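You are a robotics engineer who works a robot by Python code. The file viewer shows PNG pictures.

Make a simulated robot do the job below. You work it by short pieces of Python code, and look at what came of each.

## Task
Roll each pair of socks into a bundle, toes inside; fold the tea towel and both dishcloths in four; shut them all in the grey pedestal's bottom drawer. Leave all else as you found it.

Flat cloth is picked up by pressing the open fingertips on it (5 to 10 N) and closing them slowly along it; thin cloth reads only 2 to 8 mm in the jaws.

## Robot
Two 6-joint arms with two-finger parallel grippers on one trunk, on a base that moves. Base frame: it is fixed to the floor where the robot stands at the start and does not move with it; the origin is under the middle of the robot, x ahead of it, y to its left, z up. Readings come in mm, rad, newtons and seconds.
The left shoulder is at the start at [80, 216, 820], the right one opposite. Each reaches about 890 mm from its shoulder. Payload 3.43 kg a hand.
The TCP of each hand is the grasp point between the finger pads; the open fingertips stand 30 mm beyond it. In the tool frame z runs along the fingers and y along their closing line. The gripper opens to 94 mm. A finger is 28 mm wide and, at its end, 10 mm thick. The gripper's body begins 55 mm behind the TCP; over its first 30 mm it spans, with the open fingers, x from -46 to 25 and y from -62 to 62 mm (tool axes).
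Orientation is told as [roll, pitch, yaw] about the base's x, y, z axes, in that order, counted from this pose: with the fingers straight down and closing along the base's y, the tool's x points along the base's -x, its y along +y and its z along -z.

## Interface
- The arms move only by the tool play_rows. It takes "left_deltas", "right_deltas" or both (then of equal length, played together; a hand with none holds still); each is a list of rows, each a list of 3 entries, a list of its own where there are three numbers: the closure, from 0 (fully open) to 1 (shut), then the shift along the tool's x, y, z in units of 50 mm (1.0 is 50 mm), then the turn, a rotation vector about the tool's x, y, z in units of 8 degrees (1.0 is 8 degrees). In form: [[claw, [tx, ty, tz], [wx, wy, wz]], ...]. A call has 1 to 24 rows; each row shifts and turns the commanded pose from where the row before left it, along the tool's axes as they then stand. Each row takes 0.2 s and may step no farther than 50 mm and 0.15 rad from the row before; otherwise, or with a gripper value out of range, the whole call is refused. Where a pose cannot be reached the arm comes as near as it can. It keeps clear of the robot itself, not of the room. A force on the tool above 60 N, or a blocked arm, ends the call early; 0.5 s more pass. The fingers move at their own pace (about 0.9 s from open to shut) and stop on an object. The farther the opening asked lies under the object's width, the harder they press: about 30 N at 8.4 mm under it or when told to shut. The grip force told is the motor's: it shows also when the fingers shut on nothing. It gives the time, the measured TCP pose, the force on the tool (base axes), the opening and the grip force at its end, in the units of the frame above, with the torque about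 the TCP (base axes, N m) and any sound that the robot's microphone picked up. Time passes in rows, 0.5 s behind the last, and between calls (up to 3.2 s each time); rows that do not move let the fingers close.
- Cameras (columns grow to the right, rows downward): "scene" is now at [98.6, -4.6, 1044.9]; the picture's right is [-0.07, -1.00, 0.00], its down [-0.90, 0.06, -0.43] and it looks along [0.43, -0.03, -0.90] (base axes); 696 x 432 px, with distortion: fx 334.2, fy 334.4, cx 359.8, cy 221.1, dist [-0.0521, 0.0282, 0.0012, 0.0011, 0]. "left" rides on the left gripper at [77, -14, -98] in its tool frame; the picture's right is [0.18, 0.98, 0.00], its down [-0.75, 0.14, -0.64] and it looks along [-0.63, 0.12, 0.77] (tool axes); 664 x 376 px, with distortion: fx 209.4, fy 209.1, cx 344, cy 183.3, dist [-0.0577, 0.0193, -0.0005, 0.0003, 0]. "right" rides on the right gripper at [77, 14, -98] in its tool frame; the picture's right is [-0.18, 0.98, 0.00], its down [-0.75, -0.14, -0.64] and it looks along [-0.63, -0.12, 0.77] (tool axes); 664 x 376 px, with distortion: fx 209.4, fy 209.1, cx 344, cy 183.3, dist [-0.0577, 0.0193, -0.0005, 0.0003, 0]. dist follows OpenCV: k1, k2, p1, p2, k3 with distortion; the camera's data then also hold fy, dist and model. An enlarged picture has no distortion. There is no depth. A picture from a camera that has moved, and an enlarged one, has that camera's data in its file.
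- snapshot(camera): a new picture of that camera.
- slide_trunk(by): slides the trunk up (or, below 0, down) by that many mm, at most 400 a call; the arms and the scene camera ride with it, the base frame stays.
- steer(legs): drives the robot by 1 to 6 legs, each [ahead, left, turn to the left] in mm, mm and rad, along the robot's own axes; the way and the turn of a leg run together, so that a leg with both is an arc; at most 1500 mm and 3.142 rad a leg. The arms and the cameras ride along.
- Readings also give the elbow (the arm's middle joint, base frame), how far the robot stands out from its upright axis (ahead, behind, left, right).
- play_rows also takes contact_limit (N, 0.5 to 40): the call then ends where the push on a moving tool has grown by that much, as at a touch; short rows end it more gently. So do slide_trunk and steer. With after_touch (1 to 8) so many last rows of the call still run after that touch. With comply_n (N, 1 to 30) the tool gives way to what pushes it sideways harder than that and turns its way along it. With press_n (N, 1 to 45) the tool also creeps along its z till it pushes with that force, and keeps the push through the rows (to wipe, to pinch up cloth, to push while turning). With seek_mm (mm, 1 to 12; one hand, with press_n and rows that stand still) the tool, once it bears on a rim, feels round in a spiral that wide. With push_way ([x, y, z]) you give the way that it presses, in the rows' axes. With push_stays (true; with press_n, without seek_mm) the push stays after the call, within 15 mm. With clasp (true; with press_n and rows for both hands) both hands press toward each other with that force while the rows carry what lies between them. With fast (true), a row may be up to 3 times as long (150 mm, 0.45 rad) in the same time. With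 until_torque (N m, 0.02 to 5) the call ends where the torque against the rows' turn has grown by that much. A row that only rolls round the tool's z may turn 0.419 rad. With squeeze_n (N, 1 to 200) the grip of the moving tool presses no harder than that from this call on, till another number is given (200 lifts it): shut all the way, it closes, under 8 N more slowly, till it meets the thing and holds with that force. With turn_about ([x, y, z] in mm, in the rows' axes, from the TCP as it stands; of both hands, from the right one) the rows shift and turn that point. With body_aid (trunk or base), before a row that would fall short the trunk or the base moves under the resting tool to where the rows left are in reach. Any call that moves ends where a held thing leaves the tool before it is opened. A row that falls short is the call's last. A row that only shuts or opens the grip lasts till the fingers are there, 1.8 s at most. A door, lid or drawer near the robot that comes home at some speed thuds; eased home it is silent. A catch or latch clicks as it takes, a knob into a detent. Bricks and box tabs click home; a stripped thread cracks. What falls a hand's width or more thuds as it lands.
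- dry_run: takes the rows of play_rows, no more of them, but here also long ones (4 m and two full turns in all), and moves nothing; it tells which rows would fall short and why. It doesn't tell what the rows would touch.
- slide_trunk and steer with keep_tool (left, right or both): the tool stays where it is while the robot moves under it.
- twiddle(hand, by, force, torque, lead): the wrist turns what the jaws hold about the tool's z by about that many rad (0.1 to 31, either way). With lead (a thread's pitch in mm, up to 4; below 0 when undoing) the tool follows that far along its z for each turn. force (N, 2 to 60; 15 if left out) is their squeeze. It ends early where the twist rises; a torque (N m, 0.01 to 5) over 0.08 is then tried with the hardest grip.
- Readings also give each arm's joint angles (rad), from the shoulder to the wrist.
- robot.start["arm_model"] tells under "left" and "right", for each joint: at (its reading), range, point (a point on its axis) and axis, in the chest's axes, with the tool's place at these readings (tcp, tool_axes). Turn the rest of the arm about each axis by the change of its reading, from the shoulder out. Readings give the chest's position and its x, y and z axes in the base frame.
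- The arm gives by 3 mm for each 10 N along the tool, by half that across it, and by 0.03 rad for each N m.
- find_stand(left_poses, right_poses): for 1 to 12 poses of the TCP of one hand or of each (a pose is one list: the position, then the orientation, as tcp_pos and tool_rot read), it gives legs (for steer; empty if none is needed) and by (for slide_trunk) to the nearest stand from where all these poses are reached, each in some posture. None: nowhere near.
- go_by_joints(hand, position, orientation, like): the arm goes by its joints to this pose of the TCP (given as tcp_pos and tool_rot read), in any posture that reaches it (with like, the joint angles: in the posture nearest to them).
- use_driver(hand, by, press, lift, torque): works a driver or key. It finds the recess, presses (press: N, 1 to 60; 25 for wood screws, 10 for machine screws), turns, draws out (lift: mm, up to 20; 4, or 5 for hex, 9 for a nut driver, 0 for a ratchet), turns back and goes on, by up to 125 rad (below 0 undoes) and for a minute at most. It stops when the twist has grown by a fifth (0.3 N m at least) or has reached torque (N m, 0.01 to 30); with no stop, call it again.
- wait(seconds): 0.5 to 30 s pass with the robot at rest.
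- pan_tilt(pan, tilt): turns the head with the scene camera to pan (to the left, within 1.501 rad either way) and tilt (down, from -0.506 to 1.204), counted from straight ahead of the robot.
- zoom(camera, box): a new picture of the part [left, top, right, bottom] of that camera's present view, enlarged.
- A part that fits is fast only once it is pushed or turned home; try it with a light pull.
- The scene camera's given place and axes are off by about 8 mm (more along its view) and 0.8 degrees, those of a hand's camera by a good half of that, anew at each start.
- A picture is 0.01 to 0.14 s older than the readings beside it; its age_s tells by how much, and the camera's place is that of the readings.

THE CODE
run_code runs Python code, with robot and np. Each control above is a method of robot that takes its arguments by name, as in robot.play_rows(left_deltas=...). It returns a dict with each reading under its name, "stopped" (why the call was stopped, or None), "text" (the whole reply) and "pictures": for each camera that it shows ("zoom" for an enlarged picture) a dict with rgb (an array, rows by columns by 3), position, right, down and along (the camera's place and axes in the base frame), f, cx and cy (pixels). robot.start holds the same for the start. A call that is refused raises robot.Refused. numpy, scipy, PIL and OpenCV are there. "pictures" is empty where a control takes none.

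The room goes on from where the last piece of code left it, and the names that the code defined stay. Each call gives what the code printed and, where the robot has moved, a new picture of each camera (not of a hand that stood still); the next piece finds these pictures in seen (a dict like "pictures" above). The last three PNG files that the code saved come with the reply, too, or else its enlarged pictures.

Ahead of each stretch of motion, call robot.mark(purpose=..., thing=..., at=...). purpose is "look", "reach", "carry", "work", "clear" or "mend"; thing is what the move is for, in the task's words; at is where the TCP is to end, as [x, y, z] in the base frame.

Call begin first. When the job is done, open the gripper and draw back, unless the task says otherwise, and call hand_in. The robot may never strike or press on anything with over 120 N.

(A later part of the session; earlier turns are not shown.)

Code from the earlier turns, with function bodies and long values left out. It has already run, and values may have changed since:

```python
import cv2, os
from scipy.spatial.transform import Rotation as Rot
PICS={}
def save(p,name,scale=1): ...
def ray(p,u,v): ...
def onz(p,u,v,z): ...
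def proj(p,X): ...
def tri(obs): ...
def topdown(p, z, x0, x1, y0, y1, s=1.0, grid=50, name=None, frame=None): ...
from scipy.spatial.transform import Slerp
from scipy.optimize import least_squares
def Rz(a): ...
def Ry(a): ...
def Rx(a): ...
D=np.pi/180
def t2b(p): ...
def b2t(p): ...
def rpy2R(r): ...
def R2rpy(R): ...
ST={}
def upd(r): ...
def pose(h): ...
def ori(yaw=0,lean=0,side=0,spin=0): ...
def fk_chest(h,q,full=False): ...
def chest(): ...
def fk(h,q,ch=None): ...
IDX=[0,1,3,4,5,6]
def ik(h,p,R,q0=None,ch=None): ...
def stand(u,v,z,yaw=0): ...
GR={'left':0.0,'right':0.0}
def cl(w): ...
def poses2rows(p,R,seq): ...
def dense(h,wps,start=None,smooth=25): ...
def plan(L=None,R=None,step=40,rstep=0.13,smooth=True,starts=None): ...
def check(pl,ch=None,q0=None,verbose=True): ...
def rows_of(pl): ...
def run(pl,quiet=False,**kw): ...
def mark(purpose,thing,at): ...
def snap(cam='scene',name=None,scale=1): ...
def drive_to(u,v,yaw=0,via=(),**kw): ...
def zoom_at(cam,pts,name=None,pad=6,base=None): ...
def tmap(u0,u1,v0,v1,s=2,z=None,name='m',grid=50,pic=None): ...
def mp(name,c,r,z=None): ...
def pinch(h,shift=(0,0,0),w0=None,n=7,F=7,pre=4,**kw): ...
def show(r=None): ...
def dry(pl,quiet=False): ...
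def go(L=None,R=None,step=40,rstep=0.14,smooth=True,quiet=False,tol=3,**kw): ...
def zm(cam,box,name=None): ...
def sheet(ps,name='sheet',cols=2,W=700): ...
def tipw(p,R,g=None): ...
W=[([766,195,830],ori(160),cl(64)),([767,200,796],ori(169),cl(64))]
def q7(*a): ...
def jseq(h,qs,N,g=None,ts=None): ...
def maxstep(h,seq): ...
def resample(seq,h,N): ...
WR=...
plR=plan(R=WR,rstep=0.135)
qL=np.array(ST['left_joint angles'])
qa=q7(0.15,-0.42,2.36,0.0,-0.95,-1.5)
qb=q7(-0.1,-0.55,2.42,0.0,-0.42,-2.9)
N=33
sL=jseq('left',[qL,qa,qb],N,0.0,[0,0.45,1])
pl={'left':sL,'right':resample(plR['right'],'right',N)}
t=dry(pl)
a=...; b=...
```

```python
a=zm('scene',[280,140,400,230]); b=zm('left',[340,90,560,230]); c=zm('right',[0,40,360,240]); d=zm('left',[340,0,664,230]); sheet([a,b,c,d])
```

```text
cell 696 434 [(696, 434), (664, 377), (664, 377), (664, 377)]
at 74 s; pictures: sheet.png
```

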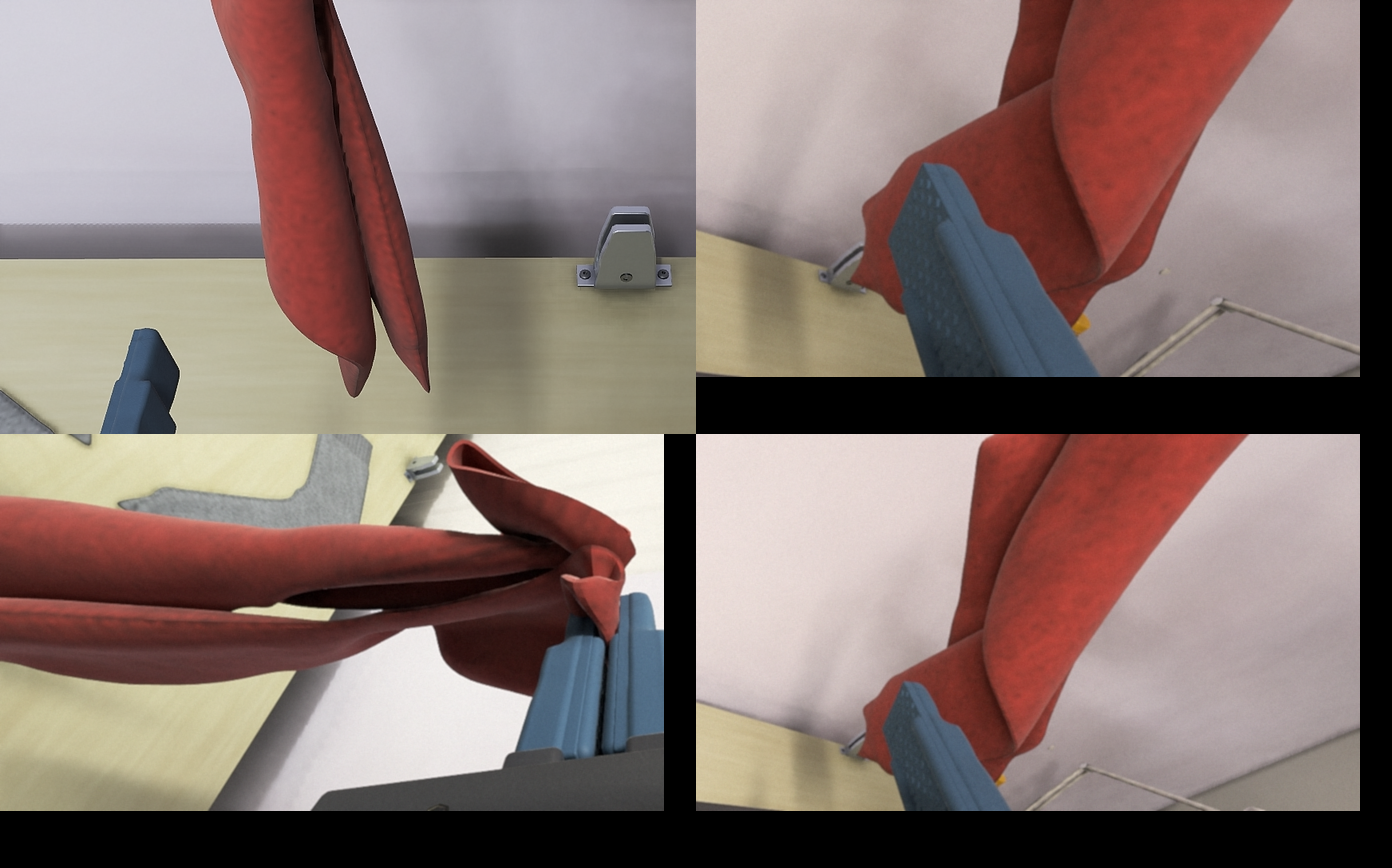

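```python
A=dict(bulge=(268,280),corner=(338,357),tip1=(355,396),tip2=(428,390),notch=(252,122),c2=(375,345))
B=dict(corner=(404,275),toe1=(153,283),toe2=(167,200),toe3=(215,155),junction=(357,78),back=(448,262),low=(200,315))
for ka,pa in A.items():
    for kb,pb in B.items():
        X,e=tri([(a,*pa),(b,*pb)])
        if e[0]<12: print(ka,kb,b2t(X).round(),e[0])
p,R=pose('right'); tip=p+30*R[:,2]; print(tip)
# draw the vertical under the fingertips
def overlay(pic,pts,col=(0,255,0),lab=None):
    im=np.ascontiguousarray(np.asarray(pic['rgb']).astype(np.uint8)).copy()
    for i,(u,v) in enumerate(proj(pic,t2b(pts))):
        if abs(u)<5000 and abs(v)<5000:
            cv2.circle(im,(int(round(u)),int(round(v))),3,col,-1)
            if lab: cv2.putText(im,str(lab[i]),(int(u)+5,int(v)),0,.4,col,1,cv2.LINE_AA)
    return im
zs=list(range(950,1330,50)); pts=[[tip[0],tip[1],z] for z in zs]
sheet([overlay(x,pts,lab=zs) for x in(zm('scene',[250,50,450,240]),b,snap('right'),d)])
```

```text
bulge toe2 [ 717.  468. 1014.] 1.5
bulge toe3 [ 699.  468. 1049.] 9.6
corner corner [ 633.  429. 1076.] 1.6
corner toe1 [715. 439. 955.] 2.0
corner back [ 627.  428. 1089.] 3.4
corner low [685. 435. 984.] 6.9
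tip1 corner [ 628.  425. 1071.] 10.0
tip1 back [ 621.  424. 1084.] 11.6
tip1 low [681. 429. 975.] 2.8
tip2 low [709. 396. 940.] 5.0
notch junction [ 705.  458. 1117.] 11.7
c2 corner [ 643.  415. 1070.] 1.1
c2 toe1 [735. 422. 935.] 1.5
c2 back [ 635.  414. 1084.] 3.1
c2 low [701. 418. 968.] 8.2
[ 716.026  433.623 1324.153]
cell 696 434 [(696, 434), (664, 377), (664, 376), (664, 377)]
at 76 s; pictures: sheet.png
```

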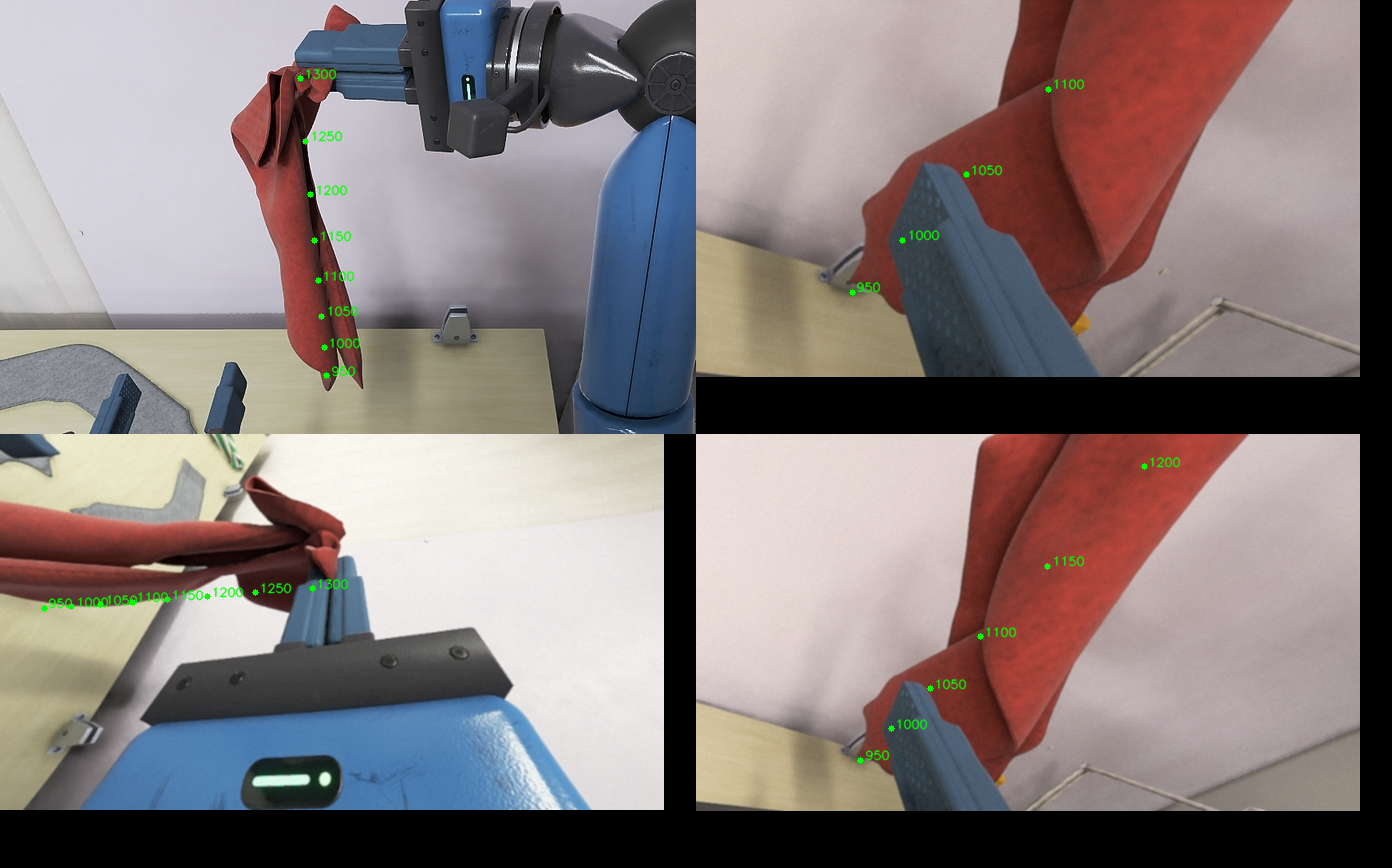

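```python
def spindle_q(h,heading,pitch,q5,q6,q7_,q2,x0=None):
    "joint set whose tool z has this heading and pitch (deg, table frame)"
    d=np.array([np.cos(pitch*D)*np.cos(heading*D),np.cos(pitch*D)*np.sin(heading*D),np.sin(pitch*D)])
    f=lambda x:fk(h,q7(x[0],q2,x[1],q5,q6,q7_))[1][:,2]-d
    s=least_squares(f,x0 if x0 is not None else [0,1.57-q2])
    return q7(s.x[0],q2,s.x[1],q5,q6,q7_)
for q2 in(-0.55,-0.4,-0.2,0):
    q=spindle_q('left',-10,2,-2.76,-0.24,-2.95,q2); p,R=fk('left',q); print(q[IDX],p.round(),R[:,1].round(2))
qb=spindle_q('left',-10,2,-2.76,-0.24,-2.95,-0.5)
qL=np.array(ST['left_joint angles']); N=24
sL=jseq('left',[qL,qb],N,0.0); print(maxstep('left',sL))
for s in sL[::4]+[sL[-1]]: print(s[0].round(),s[1][:,2].round(2))
plR=plan(R=[tipw([745,495,1290],ori(-40,0,80,0))]); check(plR)
pl={'left':sL,'right':resample(plR['right'],'right',N)}; t=dry(pl)
```

```text
[-0.268 -0.55   1.932 -2.76  -0.24  -2.95 ] [590. 526. 953.] [ 0.16  0.83 -0.54]
[-0.268 -0.4    1.782 -2.76  -0.24  -2.95 ] [639. 513. 933.] [ 0.16  0.83 -0.54]
[-0.268 -0.2    1.582 -2.76  -0.24  -2.95 ] [708. 494. 918.] [ 0.16  0.83 -0.54]
[-0.268  0.     1.382 -2.76  -0.24  -2.95 ] [778. 475. 919.] [ 0.16  0.83 -0.54]
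(np.float64(12.6), np.float64(0.121))
[ 606.  572. 1065.] [ 0.99 -0.05 -0.13]
[ 611.  593. 1040.] [ 0.99  0.08 -0.12]
[ 614.  601. 1025.] [ 0.99  0.14 -0.06]
[ 616.  594. 1013.] [0.99 0.13 0.01]
[616. 574. 997.] [1.   0.05 0.06]
[612. 545. 972.] [ 1.   -0.07  0.07]
[606. 522. 945.] [ 0.98 -0.17  0.03]
right 3 rows; max err 0.0 at 2 min [-0.4   0.48  2.18  0.48 -1.48  1.25] max [-0.2   0.54  2.19  0.88 -1.32  1.36] end [-0.4   0.48  2.19  0.48 -1.32  1.36]
dry: every row is in reach
at 76 s; pictures: scene
```

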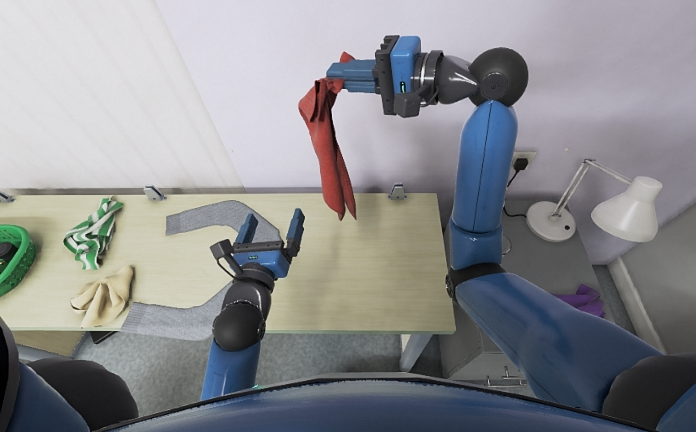

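```python
qb=spindle_q('left',-10,2,-2.76,-0.24,-2.95,-0.56)
sL=jseq('left',[qL,qb],N,0.0)
plR=plan(R=[tipw([760,490,1275],ori(-40,0,80,0))])
pl={'left':sL,'right':resample(plR['right'],'right',N)}; t=dry(pl)
if 'short' not in t:
    mark('reach','red socks, toes',sL[-1][0])
    run(pl)
    a=zm('scene',[200,120,400,300]); b=snap('left'); sheet([a,b])
```

```text
dry: every row is in reach
left p [587.  526.6 954.4] z [ 0.98 -0.18  0.04] y [ 0.17  0.83 -0.54] F [-2.3  0.1  1.2] w 94.0 g 0.0 q [-0.26 -0.56  1.94 -2.81 -0.24 -2.9 ]
right p [ 741.1  467.6 1279.8] z [ 0.63  0.75 -0.17] y [0.11 0.13 0.98] F [-0.7 -0.3 -0.2] w 6.1 g 21.8 q [-0.38  0.46  2.14  0.51 -1.27  1.31]
t 81.2 chest [ 167.  384. 1369.] hd 0.002
cell 696 434 [(696, 434), (664, 376)]
at 81 s; pictures: scene, right, left, sheet.png
```

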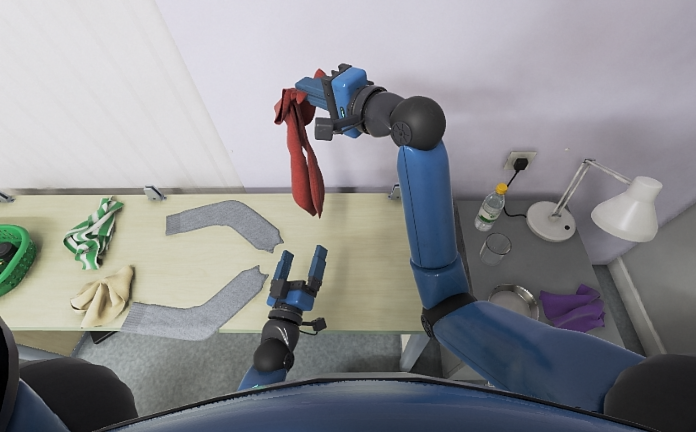

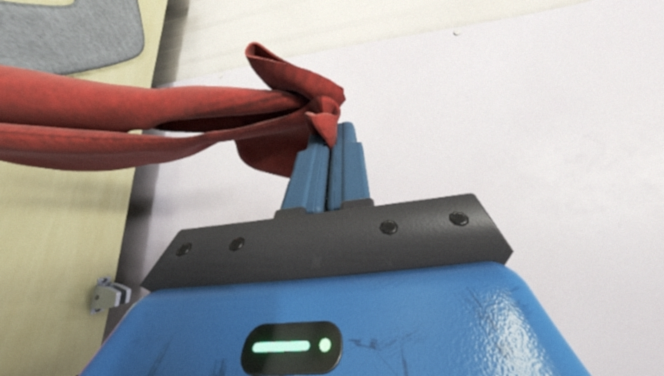

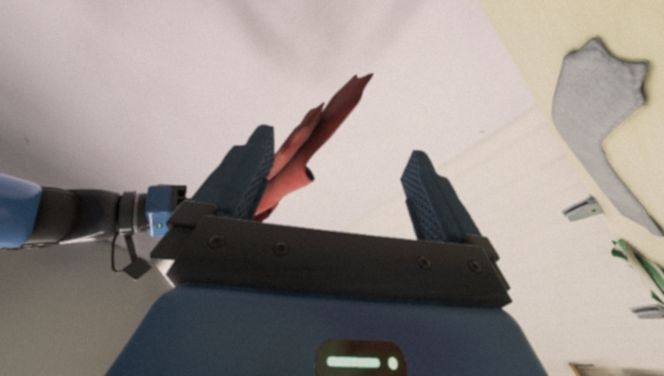

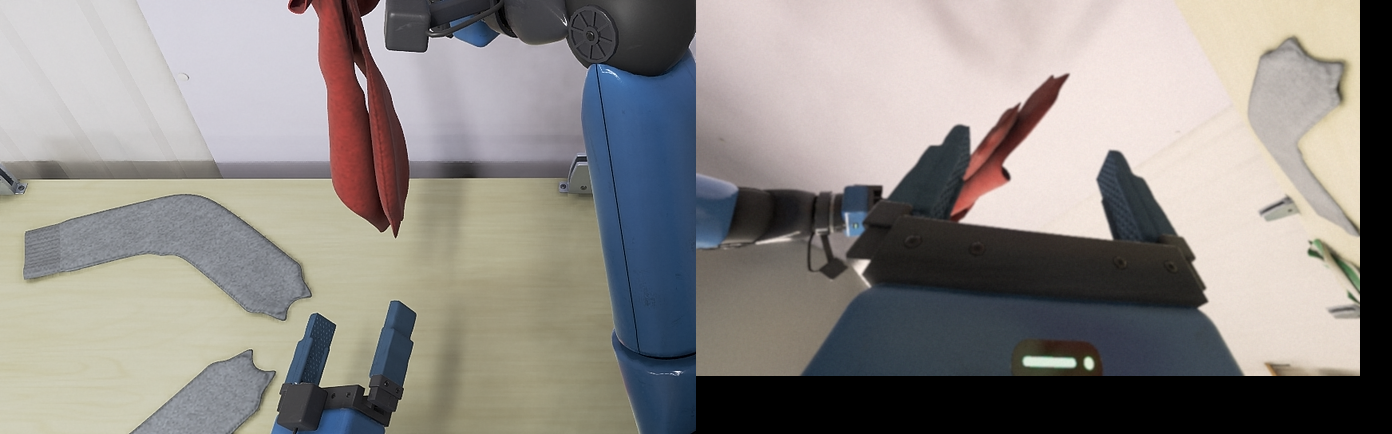

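```python
a=zm('scene',[270,150,360,225]); b=zm('left',[230,55,410,225]); sheet([a,b])
```

```text
cell 696 434 [(696, 434), (664, 377)]
at 82 s; pictures: sheet.png
```

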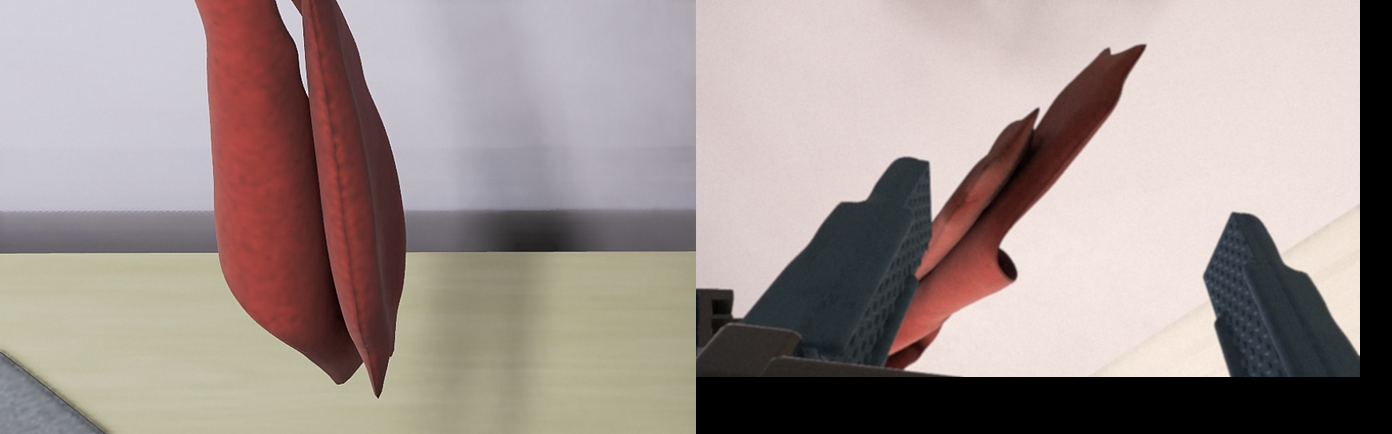

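```python
A=dict(bulge=(222,275),corner=(340,383),tipA=(377,397),tipA2=(392,352),c2=(360,362))
B=dict(tB1=(450,45),tB2=(413,50),tA1=(343,108),tA2=(322,120),fold=(320,275),fold2=(303,250))
for ka,pa in A.items():
    for kb,pb in B.items():
        X,e=tri([(a,*pa),(b,*pb)])
        if e[0]<15: print(ka,kb,b2t(X).round(),e[0])
p,R=pose('right'); tip=p+30*R[:,2]; print(tip)
for kb,pb in B.items():
    o,d_=ray(b,*pb); o=b2t(o); d_=b2t(d_)
    print(kb,[((o+d_*t).round().tolist(), round(float(np.linalg.norm(o+d_*t-tip)))) for t in (170,210,250,290,330)])
```

```text
bulge fold [ 692.  532. 1045.] 5.9
bulge fold2 [ 695.  524. 1043.] 2.6
corner tB1 [730. 503. 919.] 1.9
corner tB2 [721. 497. 932.] 2.5
corner tA1 [697. 490. 968.] 2.5
corner tA2 [691. 488. 978.] 3.4
tipA tB1 [724. 495. 918.] 9.8
tipA tB2 [716. 489. 931.] 5.3
tipA tA1 [693. 483. 966.] 4.9
tipA tA2 [687. 481. 975.] 3.9
tipA2 tB1 [746. 493. 920.] 13.0
tipA2 tB2 [737. 486. 934.] 8.0
tipA2 tA1 [711. 480. 972.] 7.4
tipA2 tA2 [704. 478. 981.] 6.3
c2 tB1 [740. 500. 920.] 6.1
c2 tB2 [731. 493. 933.] 1.4
c2 tA1 [706. 487. 971.] 1.2
c2 tA2 [699. 484. 980.] 0.2
[ 760.124  490.167 1274.583]
tB1 [([653.0, 501.0, 911.0], 379), ([693.0, 503.0, 916.0], 366), ([732.0, 505.0, 920.0], 356), ([772.0, 508.0, 924.0], 351), ([812.0, 510.0, 928.0], 351)]
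tB2 [([652.0, 493.0, 921.0], 370), ([691.0, 494.0, 927.0], 354), ([731.0, 494.0, 934.0], 342), ([770.0, 494.0, 940.0], 335), ([810.0, 495.0, 946.0], 332)]
tA1 [([645.0, 489.0, 950.0], 345), ([682.0, 488.0, 963.0], 321), ([720.0, 487.0, 976.0], 301), ([758.0, 487.0, 989.0], 285), ([796.0, 486.0, 1002.0], 275)]
tA2 [([642.0, 486.0, 957.0], 339), ([679.0, 485.0, 972.0], 313), ([716.0, 484.0, 987.0], 291), ([753.0, 482.0, 1002.0], 273), ([790.0, 481.0, 1017.0], 260)]
fold [([619.0, 522.0, 993.0], 317), ([651.0, 529.0, 1016.0], 283), ([683.0, 536.0, 1039.0], 252), ([715.0, 543.0, 1062.0], 223), ([746.0, 550.0, 1086.0], 199)]
fold2 [([622.0, 511.0, 991.0], 316), ([655.0, 516.0, 1014.0], 282), ([687.0, 521.0, 1037.0], 250), ([720.0, 525.0, 1060.0], 221), ([752.0, 530.0, 1083.0], 196)]
at 82 s; pictures: none, as the robot has not moved
```

```python
a=zm('scene',[255,60,365,150]); b=zm('right',[150,30,400,190]); c=zm('right',[0,40,250,190]); d=zm('scene',[260,110,360,190]); sheet([a,b,d,c])
```

```text
cell 696 434 [(696, 434), (664, 377), (696, 434), (664, 377)]
at 82 s; pictures: sheet.png
```

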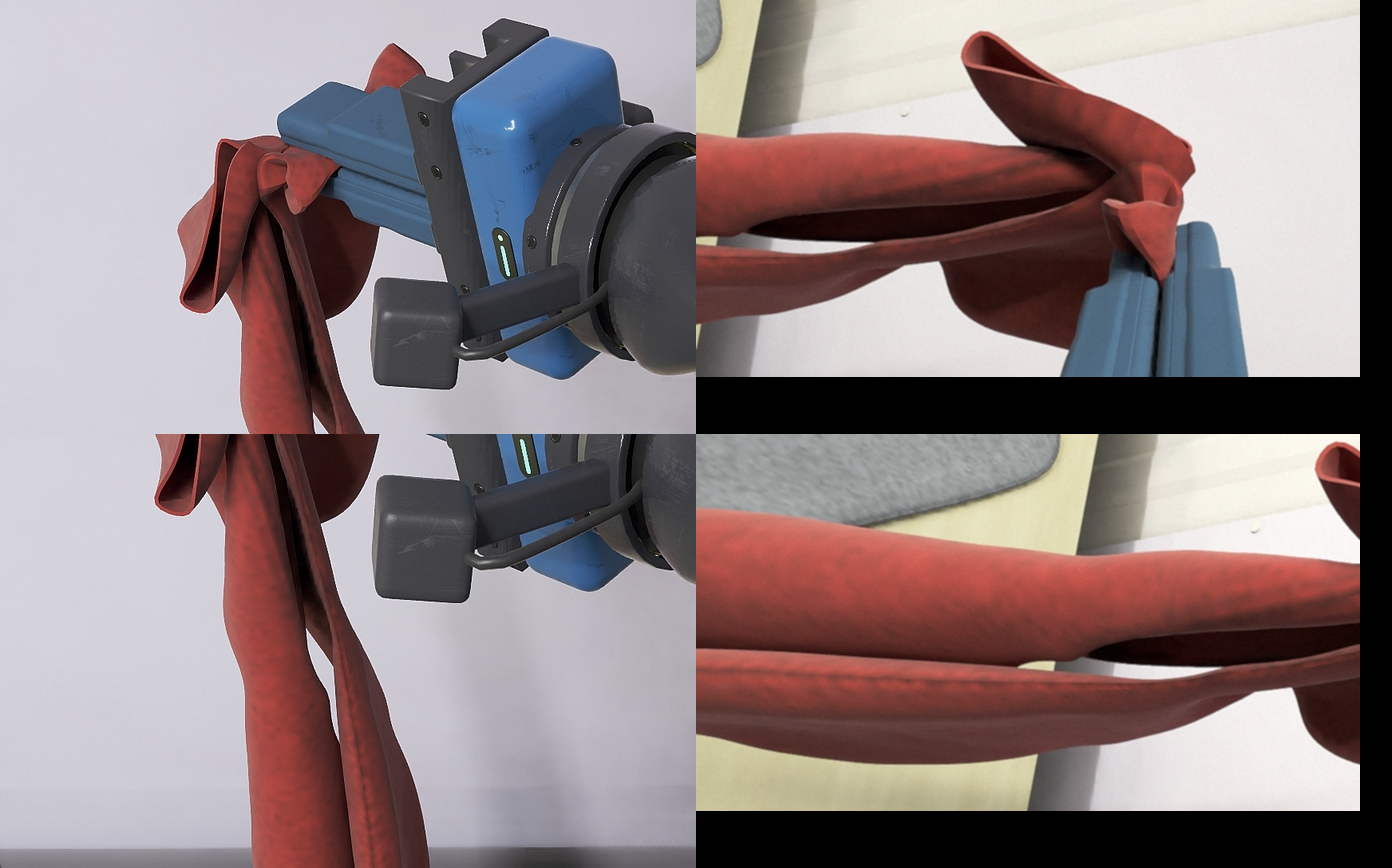

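```python
for pitch in(-10,-15,-18):
  for q2 in(-0.3,-0.15,0):
    q=spindle_q('left',-8,pitch,-2.76,-0.2,-2.95,q2); p,R=fk('left',q); print(pitch,q[IDX],p.round(),'cam',(p+R@[77,-14,-98]).round())
a=zm('scene',[270,150,360,225]); b=zm('left',[280,55,400,150]); sheet([a,b])
```

```text
-10 [-0.22 -0.3   1.51 -2.76 -0.2  -2.95] [654. 527. 830.] cam [541. 489. 790.]
-10 [-0.22 -0.15  1.36 -2.76 -0.2  -2.95] [706. 515. 823.] cam [594. 478. 783.]
-10 [-0.22  0.    1.21 -2.76 -0.2  -2.95] [760. 503. 825.] cam [647. 466. 785.]
-15 [-0.221 -0.3    1.422 -2.76  -0.2   -2.95 ] [636. 530. 788.] cam [520. 494. 757.]
-15 [-0.221 -0.15   1.272 -2.76  -0.2   -2.95 ] [689. 518. 782.] cam [573. 482. 750.]
-15 [-0.221  0.     1.122 -2.76  -0.2   -2.95 ] [742. 506. 783.] cam [626. 470. 752.]
-18 [-0.223 -0.3    1.37  -2.76  -0.2   -2.95 ] [624. 532. 764.] cam [506. 496. 738.]
-18 [-0.223 -0.15   1.22  -2.76  -0.2   -2.95 ] [677. 520. 757.] cam [559. 485. 732.]
-18 [-0.223  0.     1.07  -2.76  -0.2   -2.95 ] [730. 508. 759.] cam [613. 473. 733.]
cell 696 434 [(696, 434), (664, 377)]
at 82 s; pictures: sheet.png
```

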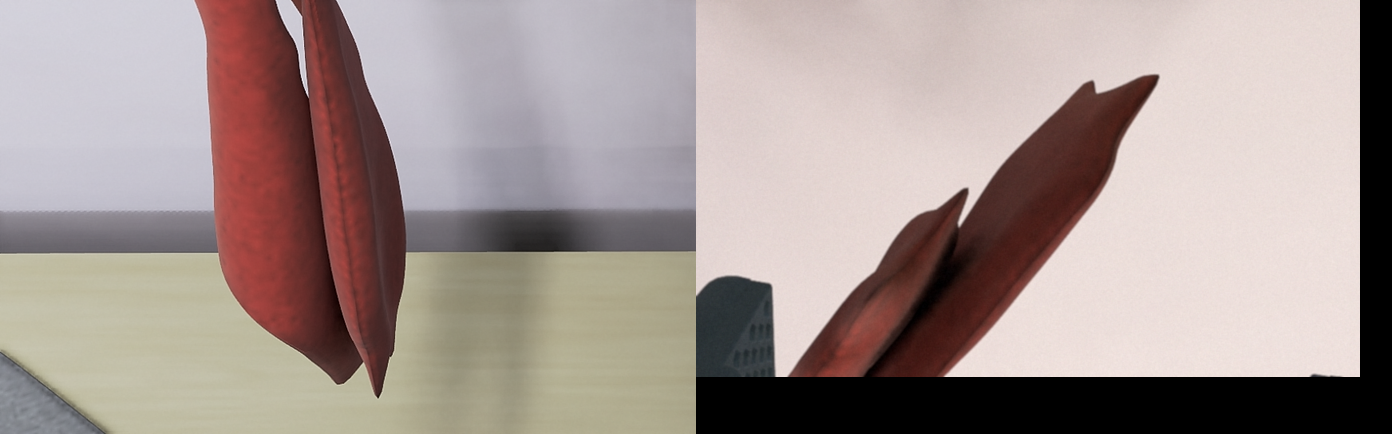

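```python
qL=np.array(ST['left_joint angles']); N=10
qb=spindle_q('left',-10,-4,-2.78,-0.21,-2.93,-0.28); print(fk('left',qb))
sL=jseq('left',[qL,qb],N,0.0)
p,R=pose('right')
plR=plan(R=[(p+[0,5,-118],R)])
pl={'left':sL,'right':resample(plR['right'],'right',N)}; t=dry(pl)
if 'short' not in t:
    mark('reach','red socks, toes',sL[-1][0])
    run(pl)
    a=zm('scene',[260,180,360,280]); b=snap('left'); sheet([a,b])
```

```text
(array([672.466, 507.295, 877.302]), array([[-0.151,  0.11 ,  0.982],
       [-0.514,  0.84 , -0.173],
       [-0.845, -0.531, -0.07 ]]))
dry: every row is in reach
left p [672.3 508.6 877. ] z [ 0.98 -0.18 -0.08] y [ 0.11  0.84 -0.53] F [-3.1  0.5  1.1] w 94.0 g 0.0 q [-0.24 -0.28  1.59 -2.83 -0.2  -2.89]
right p [ 740.7  471.1 1161.6] z [ 0.63  0.75 -0.17] y [0.11 0.13 0.98] F [ 0.1 -1.5  0.9] w 6.1 g 21.2 q [-0.38  0.24  2.01  0.59 -0.97  1.12]
t 84.1 chest [ 167.  384. 1369.] hd 0.002
cell 696 434 [(696, 434), (664, 376)]
at 84 s; pictures: scene, right, left, sheet.png
```

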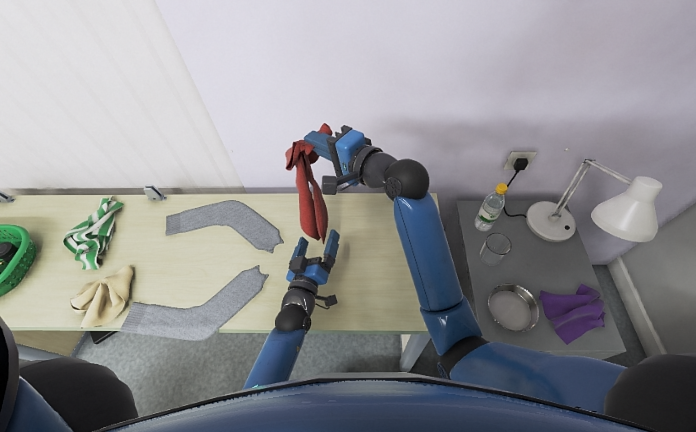

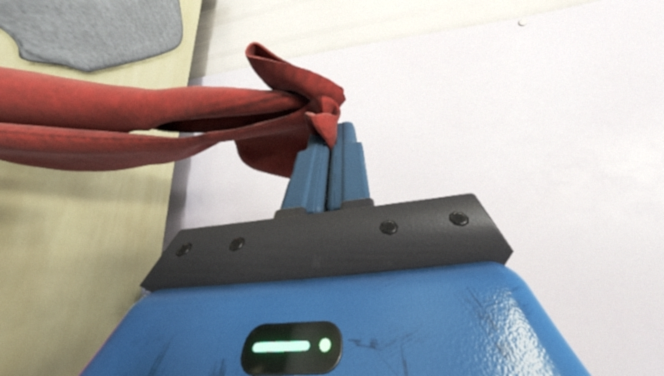

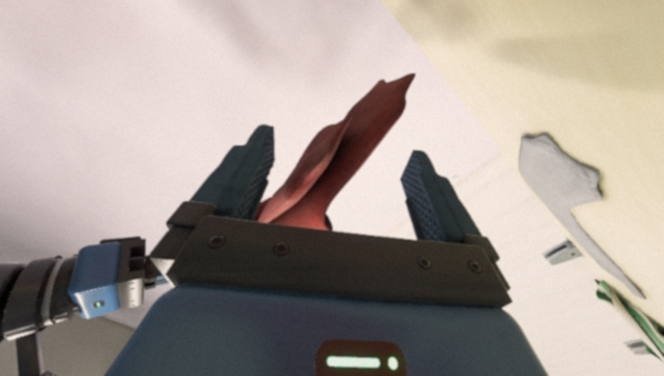

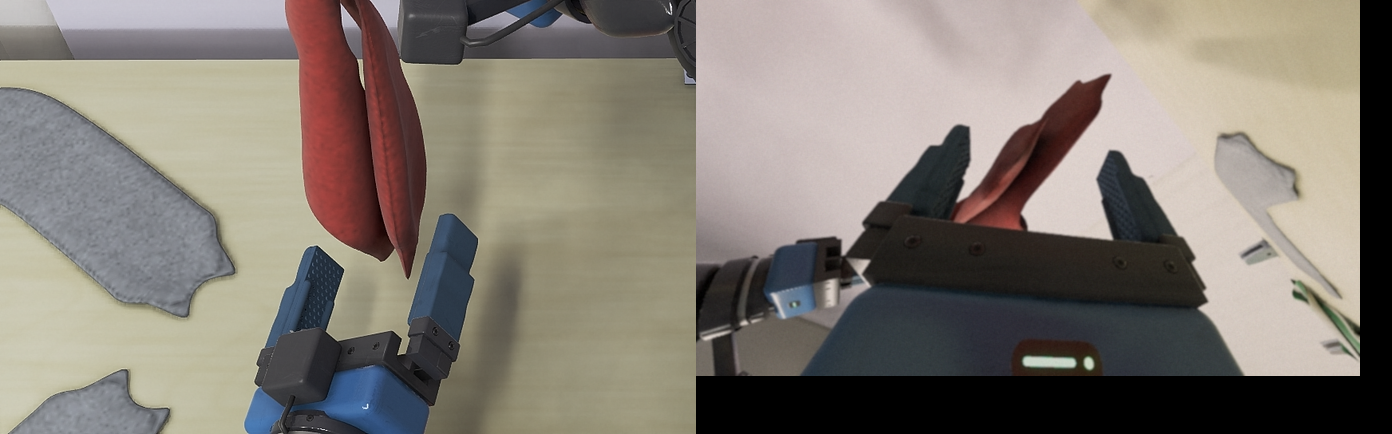

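```python
bprev=PICS.get('bprev')
b2=zm('left',[280,55,440,200]); 
print(b2t(tri([(a,408,277),(b,351,116)])[0]),tri([(a,408,277),(b,351,116)])[1])
print(b2t(tri([(a,383,261),(b,414,73)])[0]),tri([(a,383,261),(b,414,73)])[1])
print(b2t(tri([(a,383,261),(b,381,80)])[0]),tri([(a,383,261),(b,381,80)])[1])
def raypts(pic,u,v,ts):
    o,d_=ray(pic,u,v); o=b2t(o); d_=b2t(d_); return [(o+d_*t).round().tolist() for t in ts]
for nm,uv in dict(tB1=(414,73),tB2=(381,80),tA1=(351,116),tA2=(335,126)).items(): print(nm,raypts(b,*uv,(120,140,160,180,200,220,240)))
sheet([b2])
```

```text
[689.385 484.349 850.873] [4.6, 4.6]
[725.082 502.886 807.141] [1.0, 1.0]
[714.738 494.48  826.07 ] [4.6, 4.6]
tB1 [[680.0, 496.0, 813.0], [700.0, 499.0, 810.0], [719.0, 503.0, 808.0], [739.0, 506.0, 805.0], [758.0, 510.0, 803.0], [778.0, 513.0, 801.0], [797.0, 517.0, 798.0]]
tB2 [[682.0, 487.0, 826.0], [702.0, 489.0, 826.0], [722.0, 491.0, 826.0], [742.0, 492.0, 825.0], [762.0, 494.0, 825.0], [782.0, 496.0, 825.0], [802.0, 498.0, 825.0]]
tA1 [[680.0, 488.0, 849.0], [700.0, 490.0, 853.0], [719.0, 492.0, 857.0], [739.0, 494.0, 861.0], [758.0, 496.0, 864.0], [778.0, 498.0, 868.0], [797.0, 500.0, 872.0]]
tA2 [[678.0, 485.0, 859.0], [697.0, 487.0, 864.0], [716.0, 488.0, 870.0], [736.0, 490.0, 875.0], [755.0, 491.0, 880.0], [774.0, 493.0, 886.0], [793.0, 495.0, 891.0]]
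cell 664 377 [(664, 377)]
at 84 s; pictures: sheet.png
```

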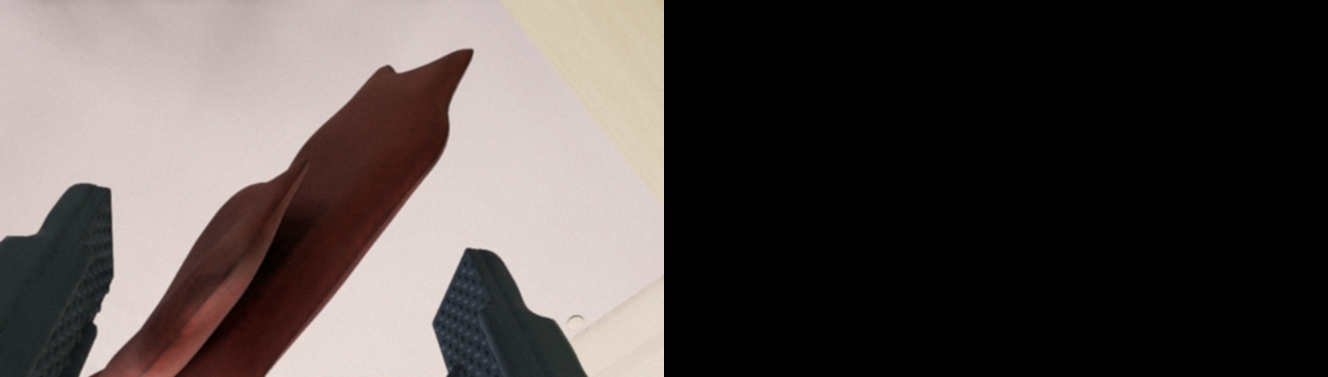

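```python
pL,RL=pose('left'); p,R=pose('right')
qL=np.array(ST['left_joint angles'])
qb=spindle_q('left',-10,-4,-2.78,-0.21,-2.93,-0.115); print(fk('left',qb)[0])
sL=jseq('left',[qL,qb],4,0.0); sL+= [(sL[-1][0],sL[-1][1],g) for g in (0.25,0.5,0.75,1,1,1)]
sR=[(p+[0,0,-6*min(1,(i+1)/4)],R,1.0) for i in range(len(sL))]
pl={'left':sL,'right':sR}; t=dry(pl)
mark('reach','red socks, toes',sL[-1][0])
run(pl)
a=zm('scene',[260,180,360,280]); b=snap('left'); sheet([a,b])
```

```text
[730.519 492.457 871.586]
dry: every row is in reach
left p [730.6 492.2 871.6] z [ 0.98 -0.17 -0.07] y [ 0.11  0.84 -0.53] F [-1.7  0.   1.4] w 8.2 g 30.5 q [-0.26 -0.12  1.42 -2.75 -0.2  -2.96]
right p [ 741.2  471.3 1155.3] z [ 0.63  0.75 -0.17] y [0.11 0.13 0.98] F [ 1.  -0.5 -1.6] w 6.1 g 21.6 q [-0.38  0.23  2.    0.6  -0.95  1.1 ]
t 88.0 chest [ 168.  384. 1369.] hd 0.002
cell 696 434 [(696, 434), (664, 376)]
at 88 s; pictures: scene, right, left, sheet.png
```

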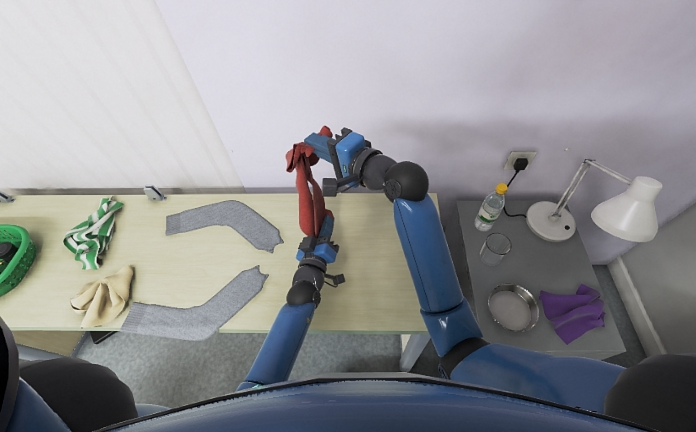

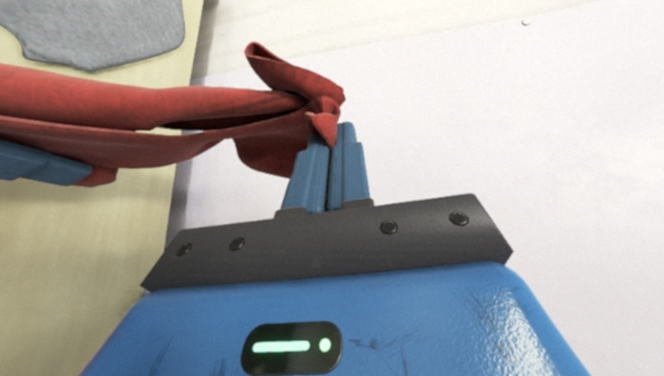

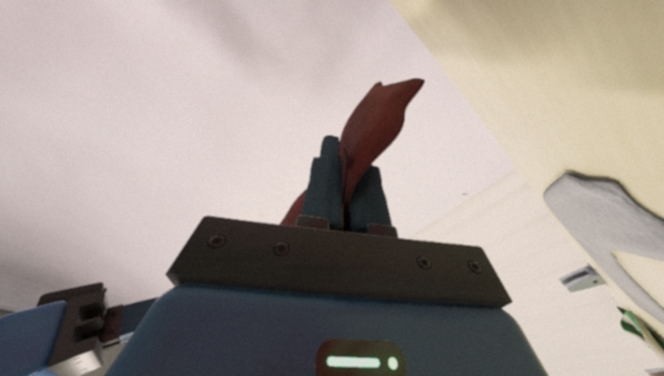

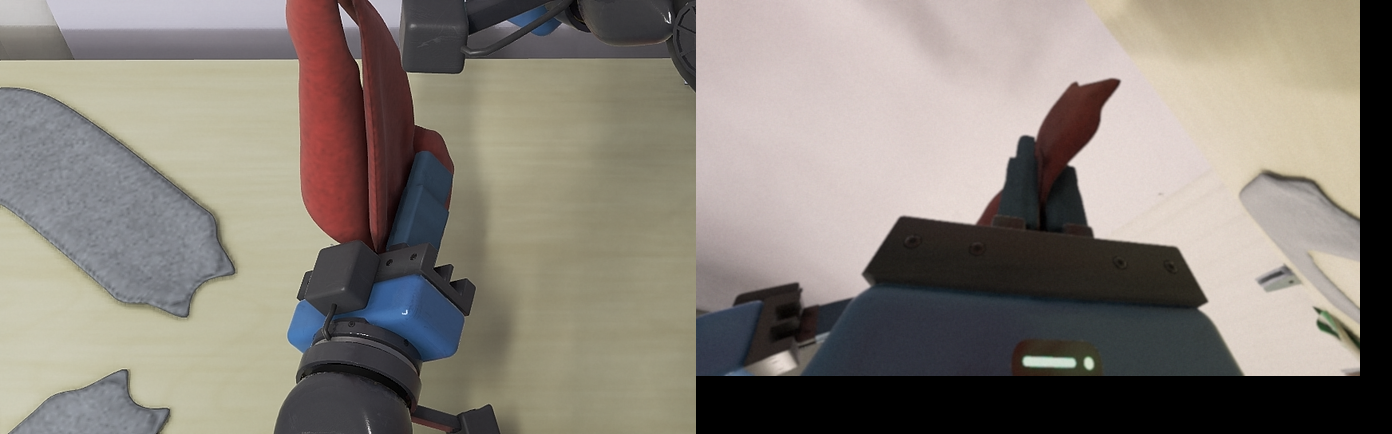

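```python
qL=np.array(ST['left_joint angles']); N=14
qb=spindle_q('left',-10,7,-2.75,-0.22,-1.6,-0.15); print(fk('left',qb)[0])
sL=jseq('left',[qL,qb],N,1.0)
pR,RR=pose('right'); tip0=pR+30*RR[:,2]; c0=pose('left')[0]
rightv=np.array([-np.sin(10*D),-np.cos(10*D),0]); ax=np.array([np.cos(10*D),-np.sin(10*D),0])
off0=(tip0-c0)@ax; lat0=(tip0-c0)@rightv; print(off0,lat0,(tip0-c0)[2])
sR=[]
for i in range(N):
    t=(i+1)/N; an=t*98*D; d_=np.interp(t,[0,0.45,0.85,1],[276,232,175,150])
    tp=sL[i][0]+ax*(off0*(1-t)+0*t)+rightv*(d_*np.sin(an)+lat0*(1-t))+np.array([0,0,d_*np.cos(an)])
    Rr=ori(-40+25*t,0,80-15*t,0); sR.append((tp-30*Rr[:,2],Rr,1.0))
pl={'left':sL,'right':sR}; print(maxstep('left',sL),maxstep('right',sR)); check(pl); t=dry(pl); print(sR[-1][0])
```

```text
[732.923 488.761 967.968]
28.825786300402168 -6.775184637235643 278.4827832872485
(np.float64(7.3), np.float64(0.099)) (np.float64(34.1), np.float64(0.038))
left 14 rows; max err 0.0 at 0 min [-0.26 -0.15  1.44 -2.75 -0.22 -2.86] max [-0.26 -0.12  1.64 -2.75 -0.2  -1.6 ] end [-0.26 -0.15  1.64 -2.75 -0.22 -1.6 ]
right 14 rows; max err 0.0 at 0 min [-0.29  0.1   1.65  0.71 -1.51  0.27] max [ 0.17  0.2   2.08  1.15 -1.04  1.03] end [ 0.08  0.14  1.65  1.11 -1.5   0.27]
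dry: every row is in reach
[700.092 316.215 959.771]
at 89 s; pictures: scene
```

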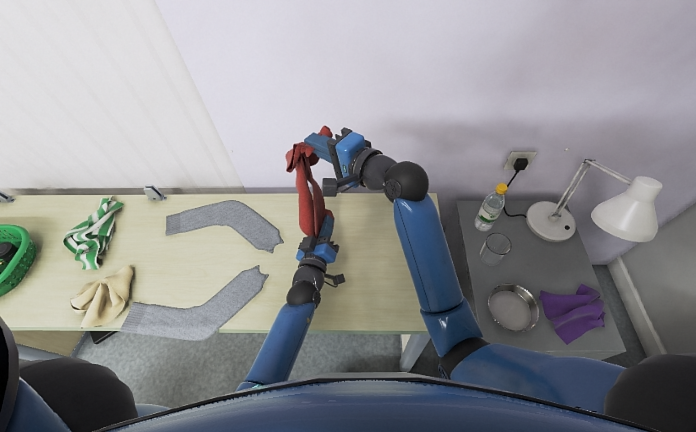

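```python
mark('work','red pair: roll from the toes',sL[-1][0])
run(pl)
def look_sp(h='left',name='sheet'):
    p,R=pose(h); pts=[p+[du,dv,dz] for du in(-70,90) for dv in(-130,110) for dz in(-60,30)]
    a=zoom_at('scene',pts); sheet([a,snap('left'),snap('right')],name); return a
look_sp();
```

```text
left p [732.5 489.2 967.5] z [ 0.98 -0.17  0.13] y [ 0.06 -0.37 -0.93] F [-2.3  2.4 -0.4] w 8.2 g 29.7 q [-0.26 -0.15  1.64 -2.79 -0.23 -1.56]
right p [699.3 315.8 960. ] z [ 0.23  0.88 -0.42] y [0.12 0.41 0.91] F [-0.6 -0.5 -0.5] w 6.0 g 21.4 q [ 0.08  0.14  1.65  1.1  -1.5   0.28]
t 92.3 chest [ 168.  383. 1369.] hd 0.002
cell 696 434 [(696, 434), (664, 376), (664, 376)]
at 92 s; pictures: scene, right, left, sheet.png
```

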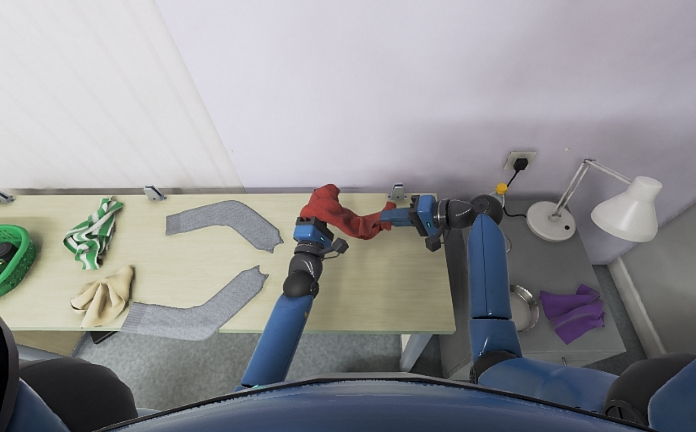

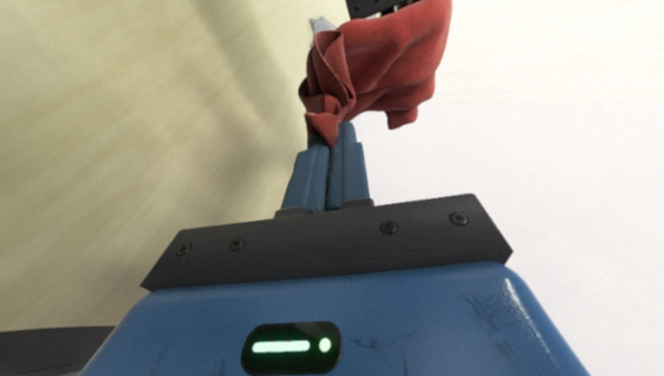

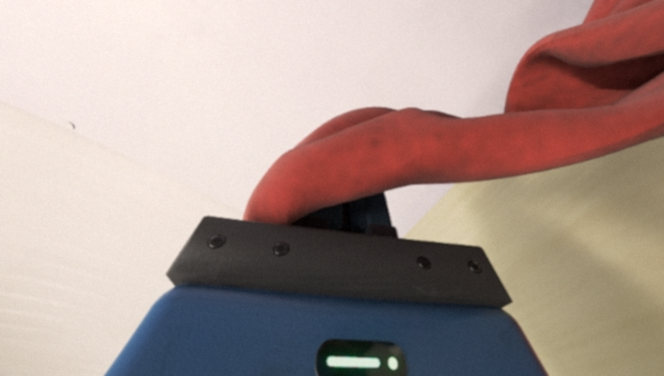

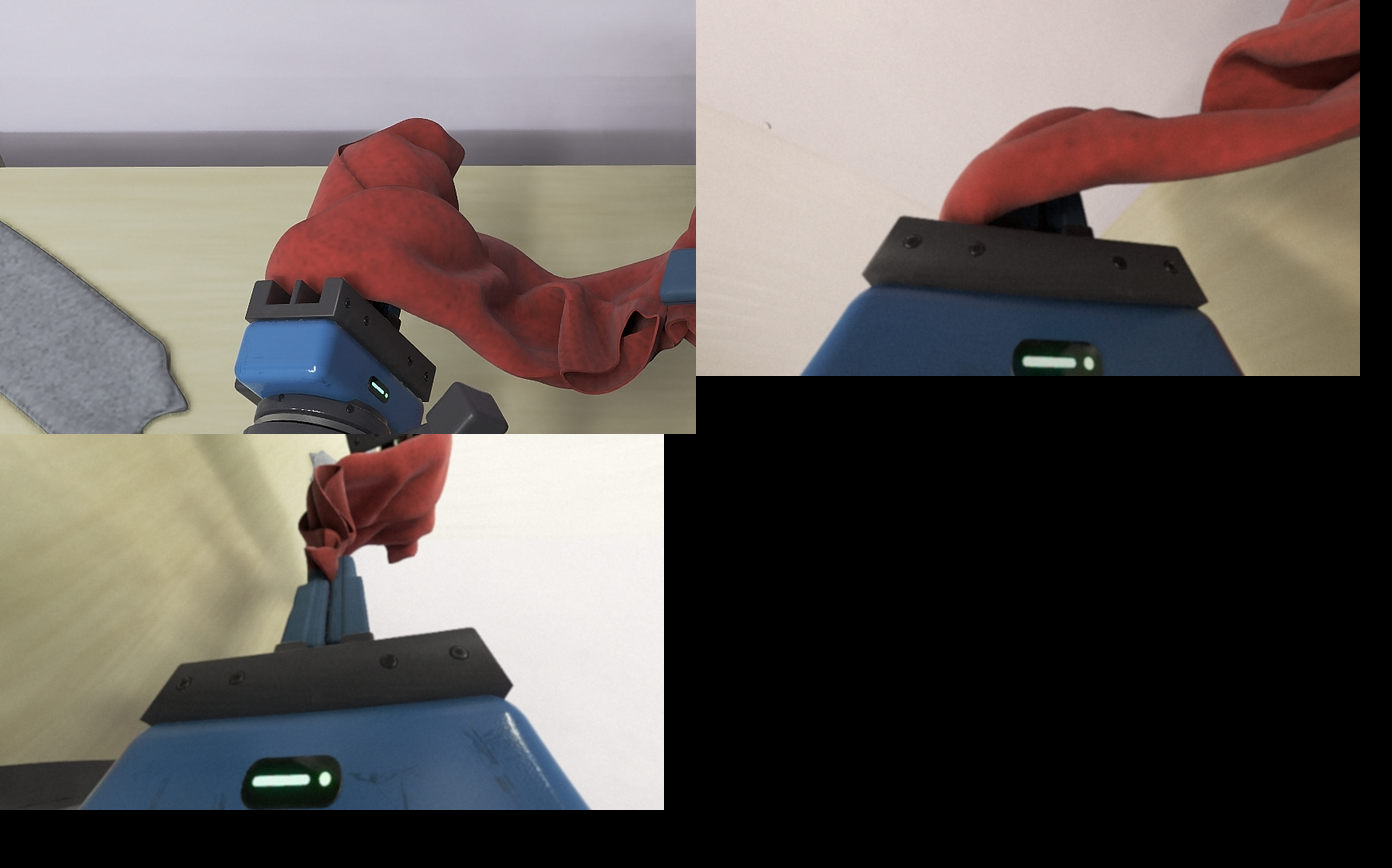

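```python
def wind(dq7,dR,N,gR=1.0,h='left',o='right',Ro=None):
    p,R=pose(h); po,Ro0=pose(o)
    s1=[(p,R@Rz(-dq7*(i+1)/N),1.0) for i in range(N)]
    s2=plan(**{('L' if o=='left' else 'R'):[(po+np.array(dR,float),Ro0 if Ro is None else Ro,gR)]},smooth=False)[o]
    return run({h:s1,o:resample(s2,o,N)})
mark('work','red pair: roll from the toes',pose('left')[0])
wind(1.9,-rightv*18+ax*8+[0,0,0],13)
look_sp();
```

```text
left p [732.6 488.4 967.2] z [ 0.98 -0.17  0.12] y [-0.21 -0.74  0.63] F [-3.4  2.   1.1] w 8.2 g 30.1 q [-0.27 -0.15  1.64 -2.72 -0.23  0.27]
right p [710.6 332.5 960.2] z [ 0.24  0.87 -0.42] y [0.12 0.41 0.91] F [ 1.1  0.8 -0.2] w 6.0 g 20.8 q [ 0.04  0.16  1.61  1.09 -1.46  0.29]
t 95.6 chest [ 168.  384. 1369.] hd 0.002
cell 696 434 [(696, 434), (664, 376), (664, 376)]
at 96 s; pictures: scene, right, left, sheet.png
```

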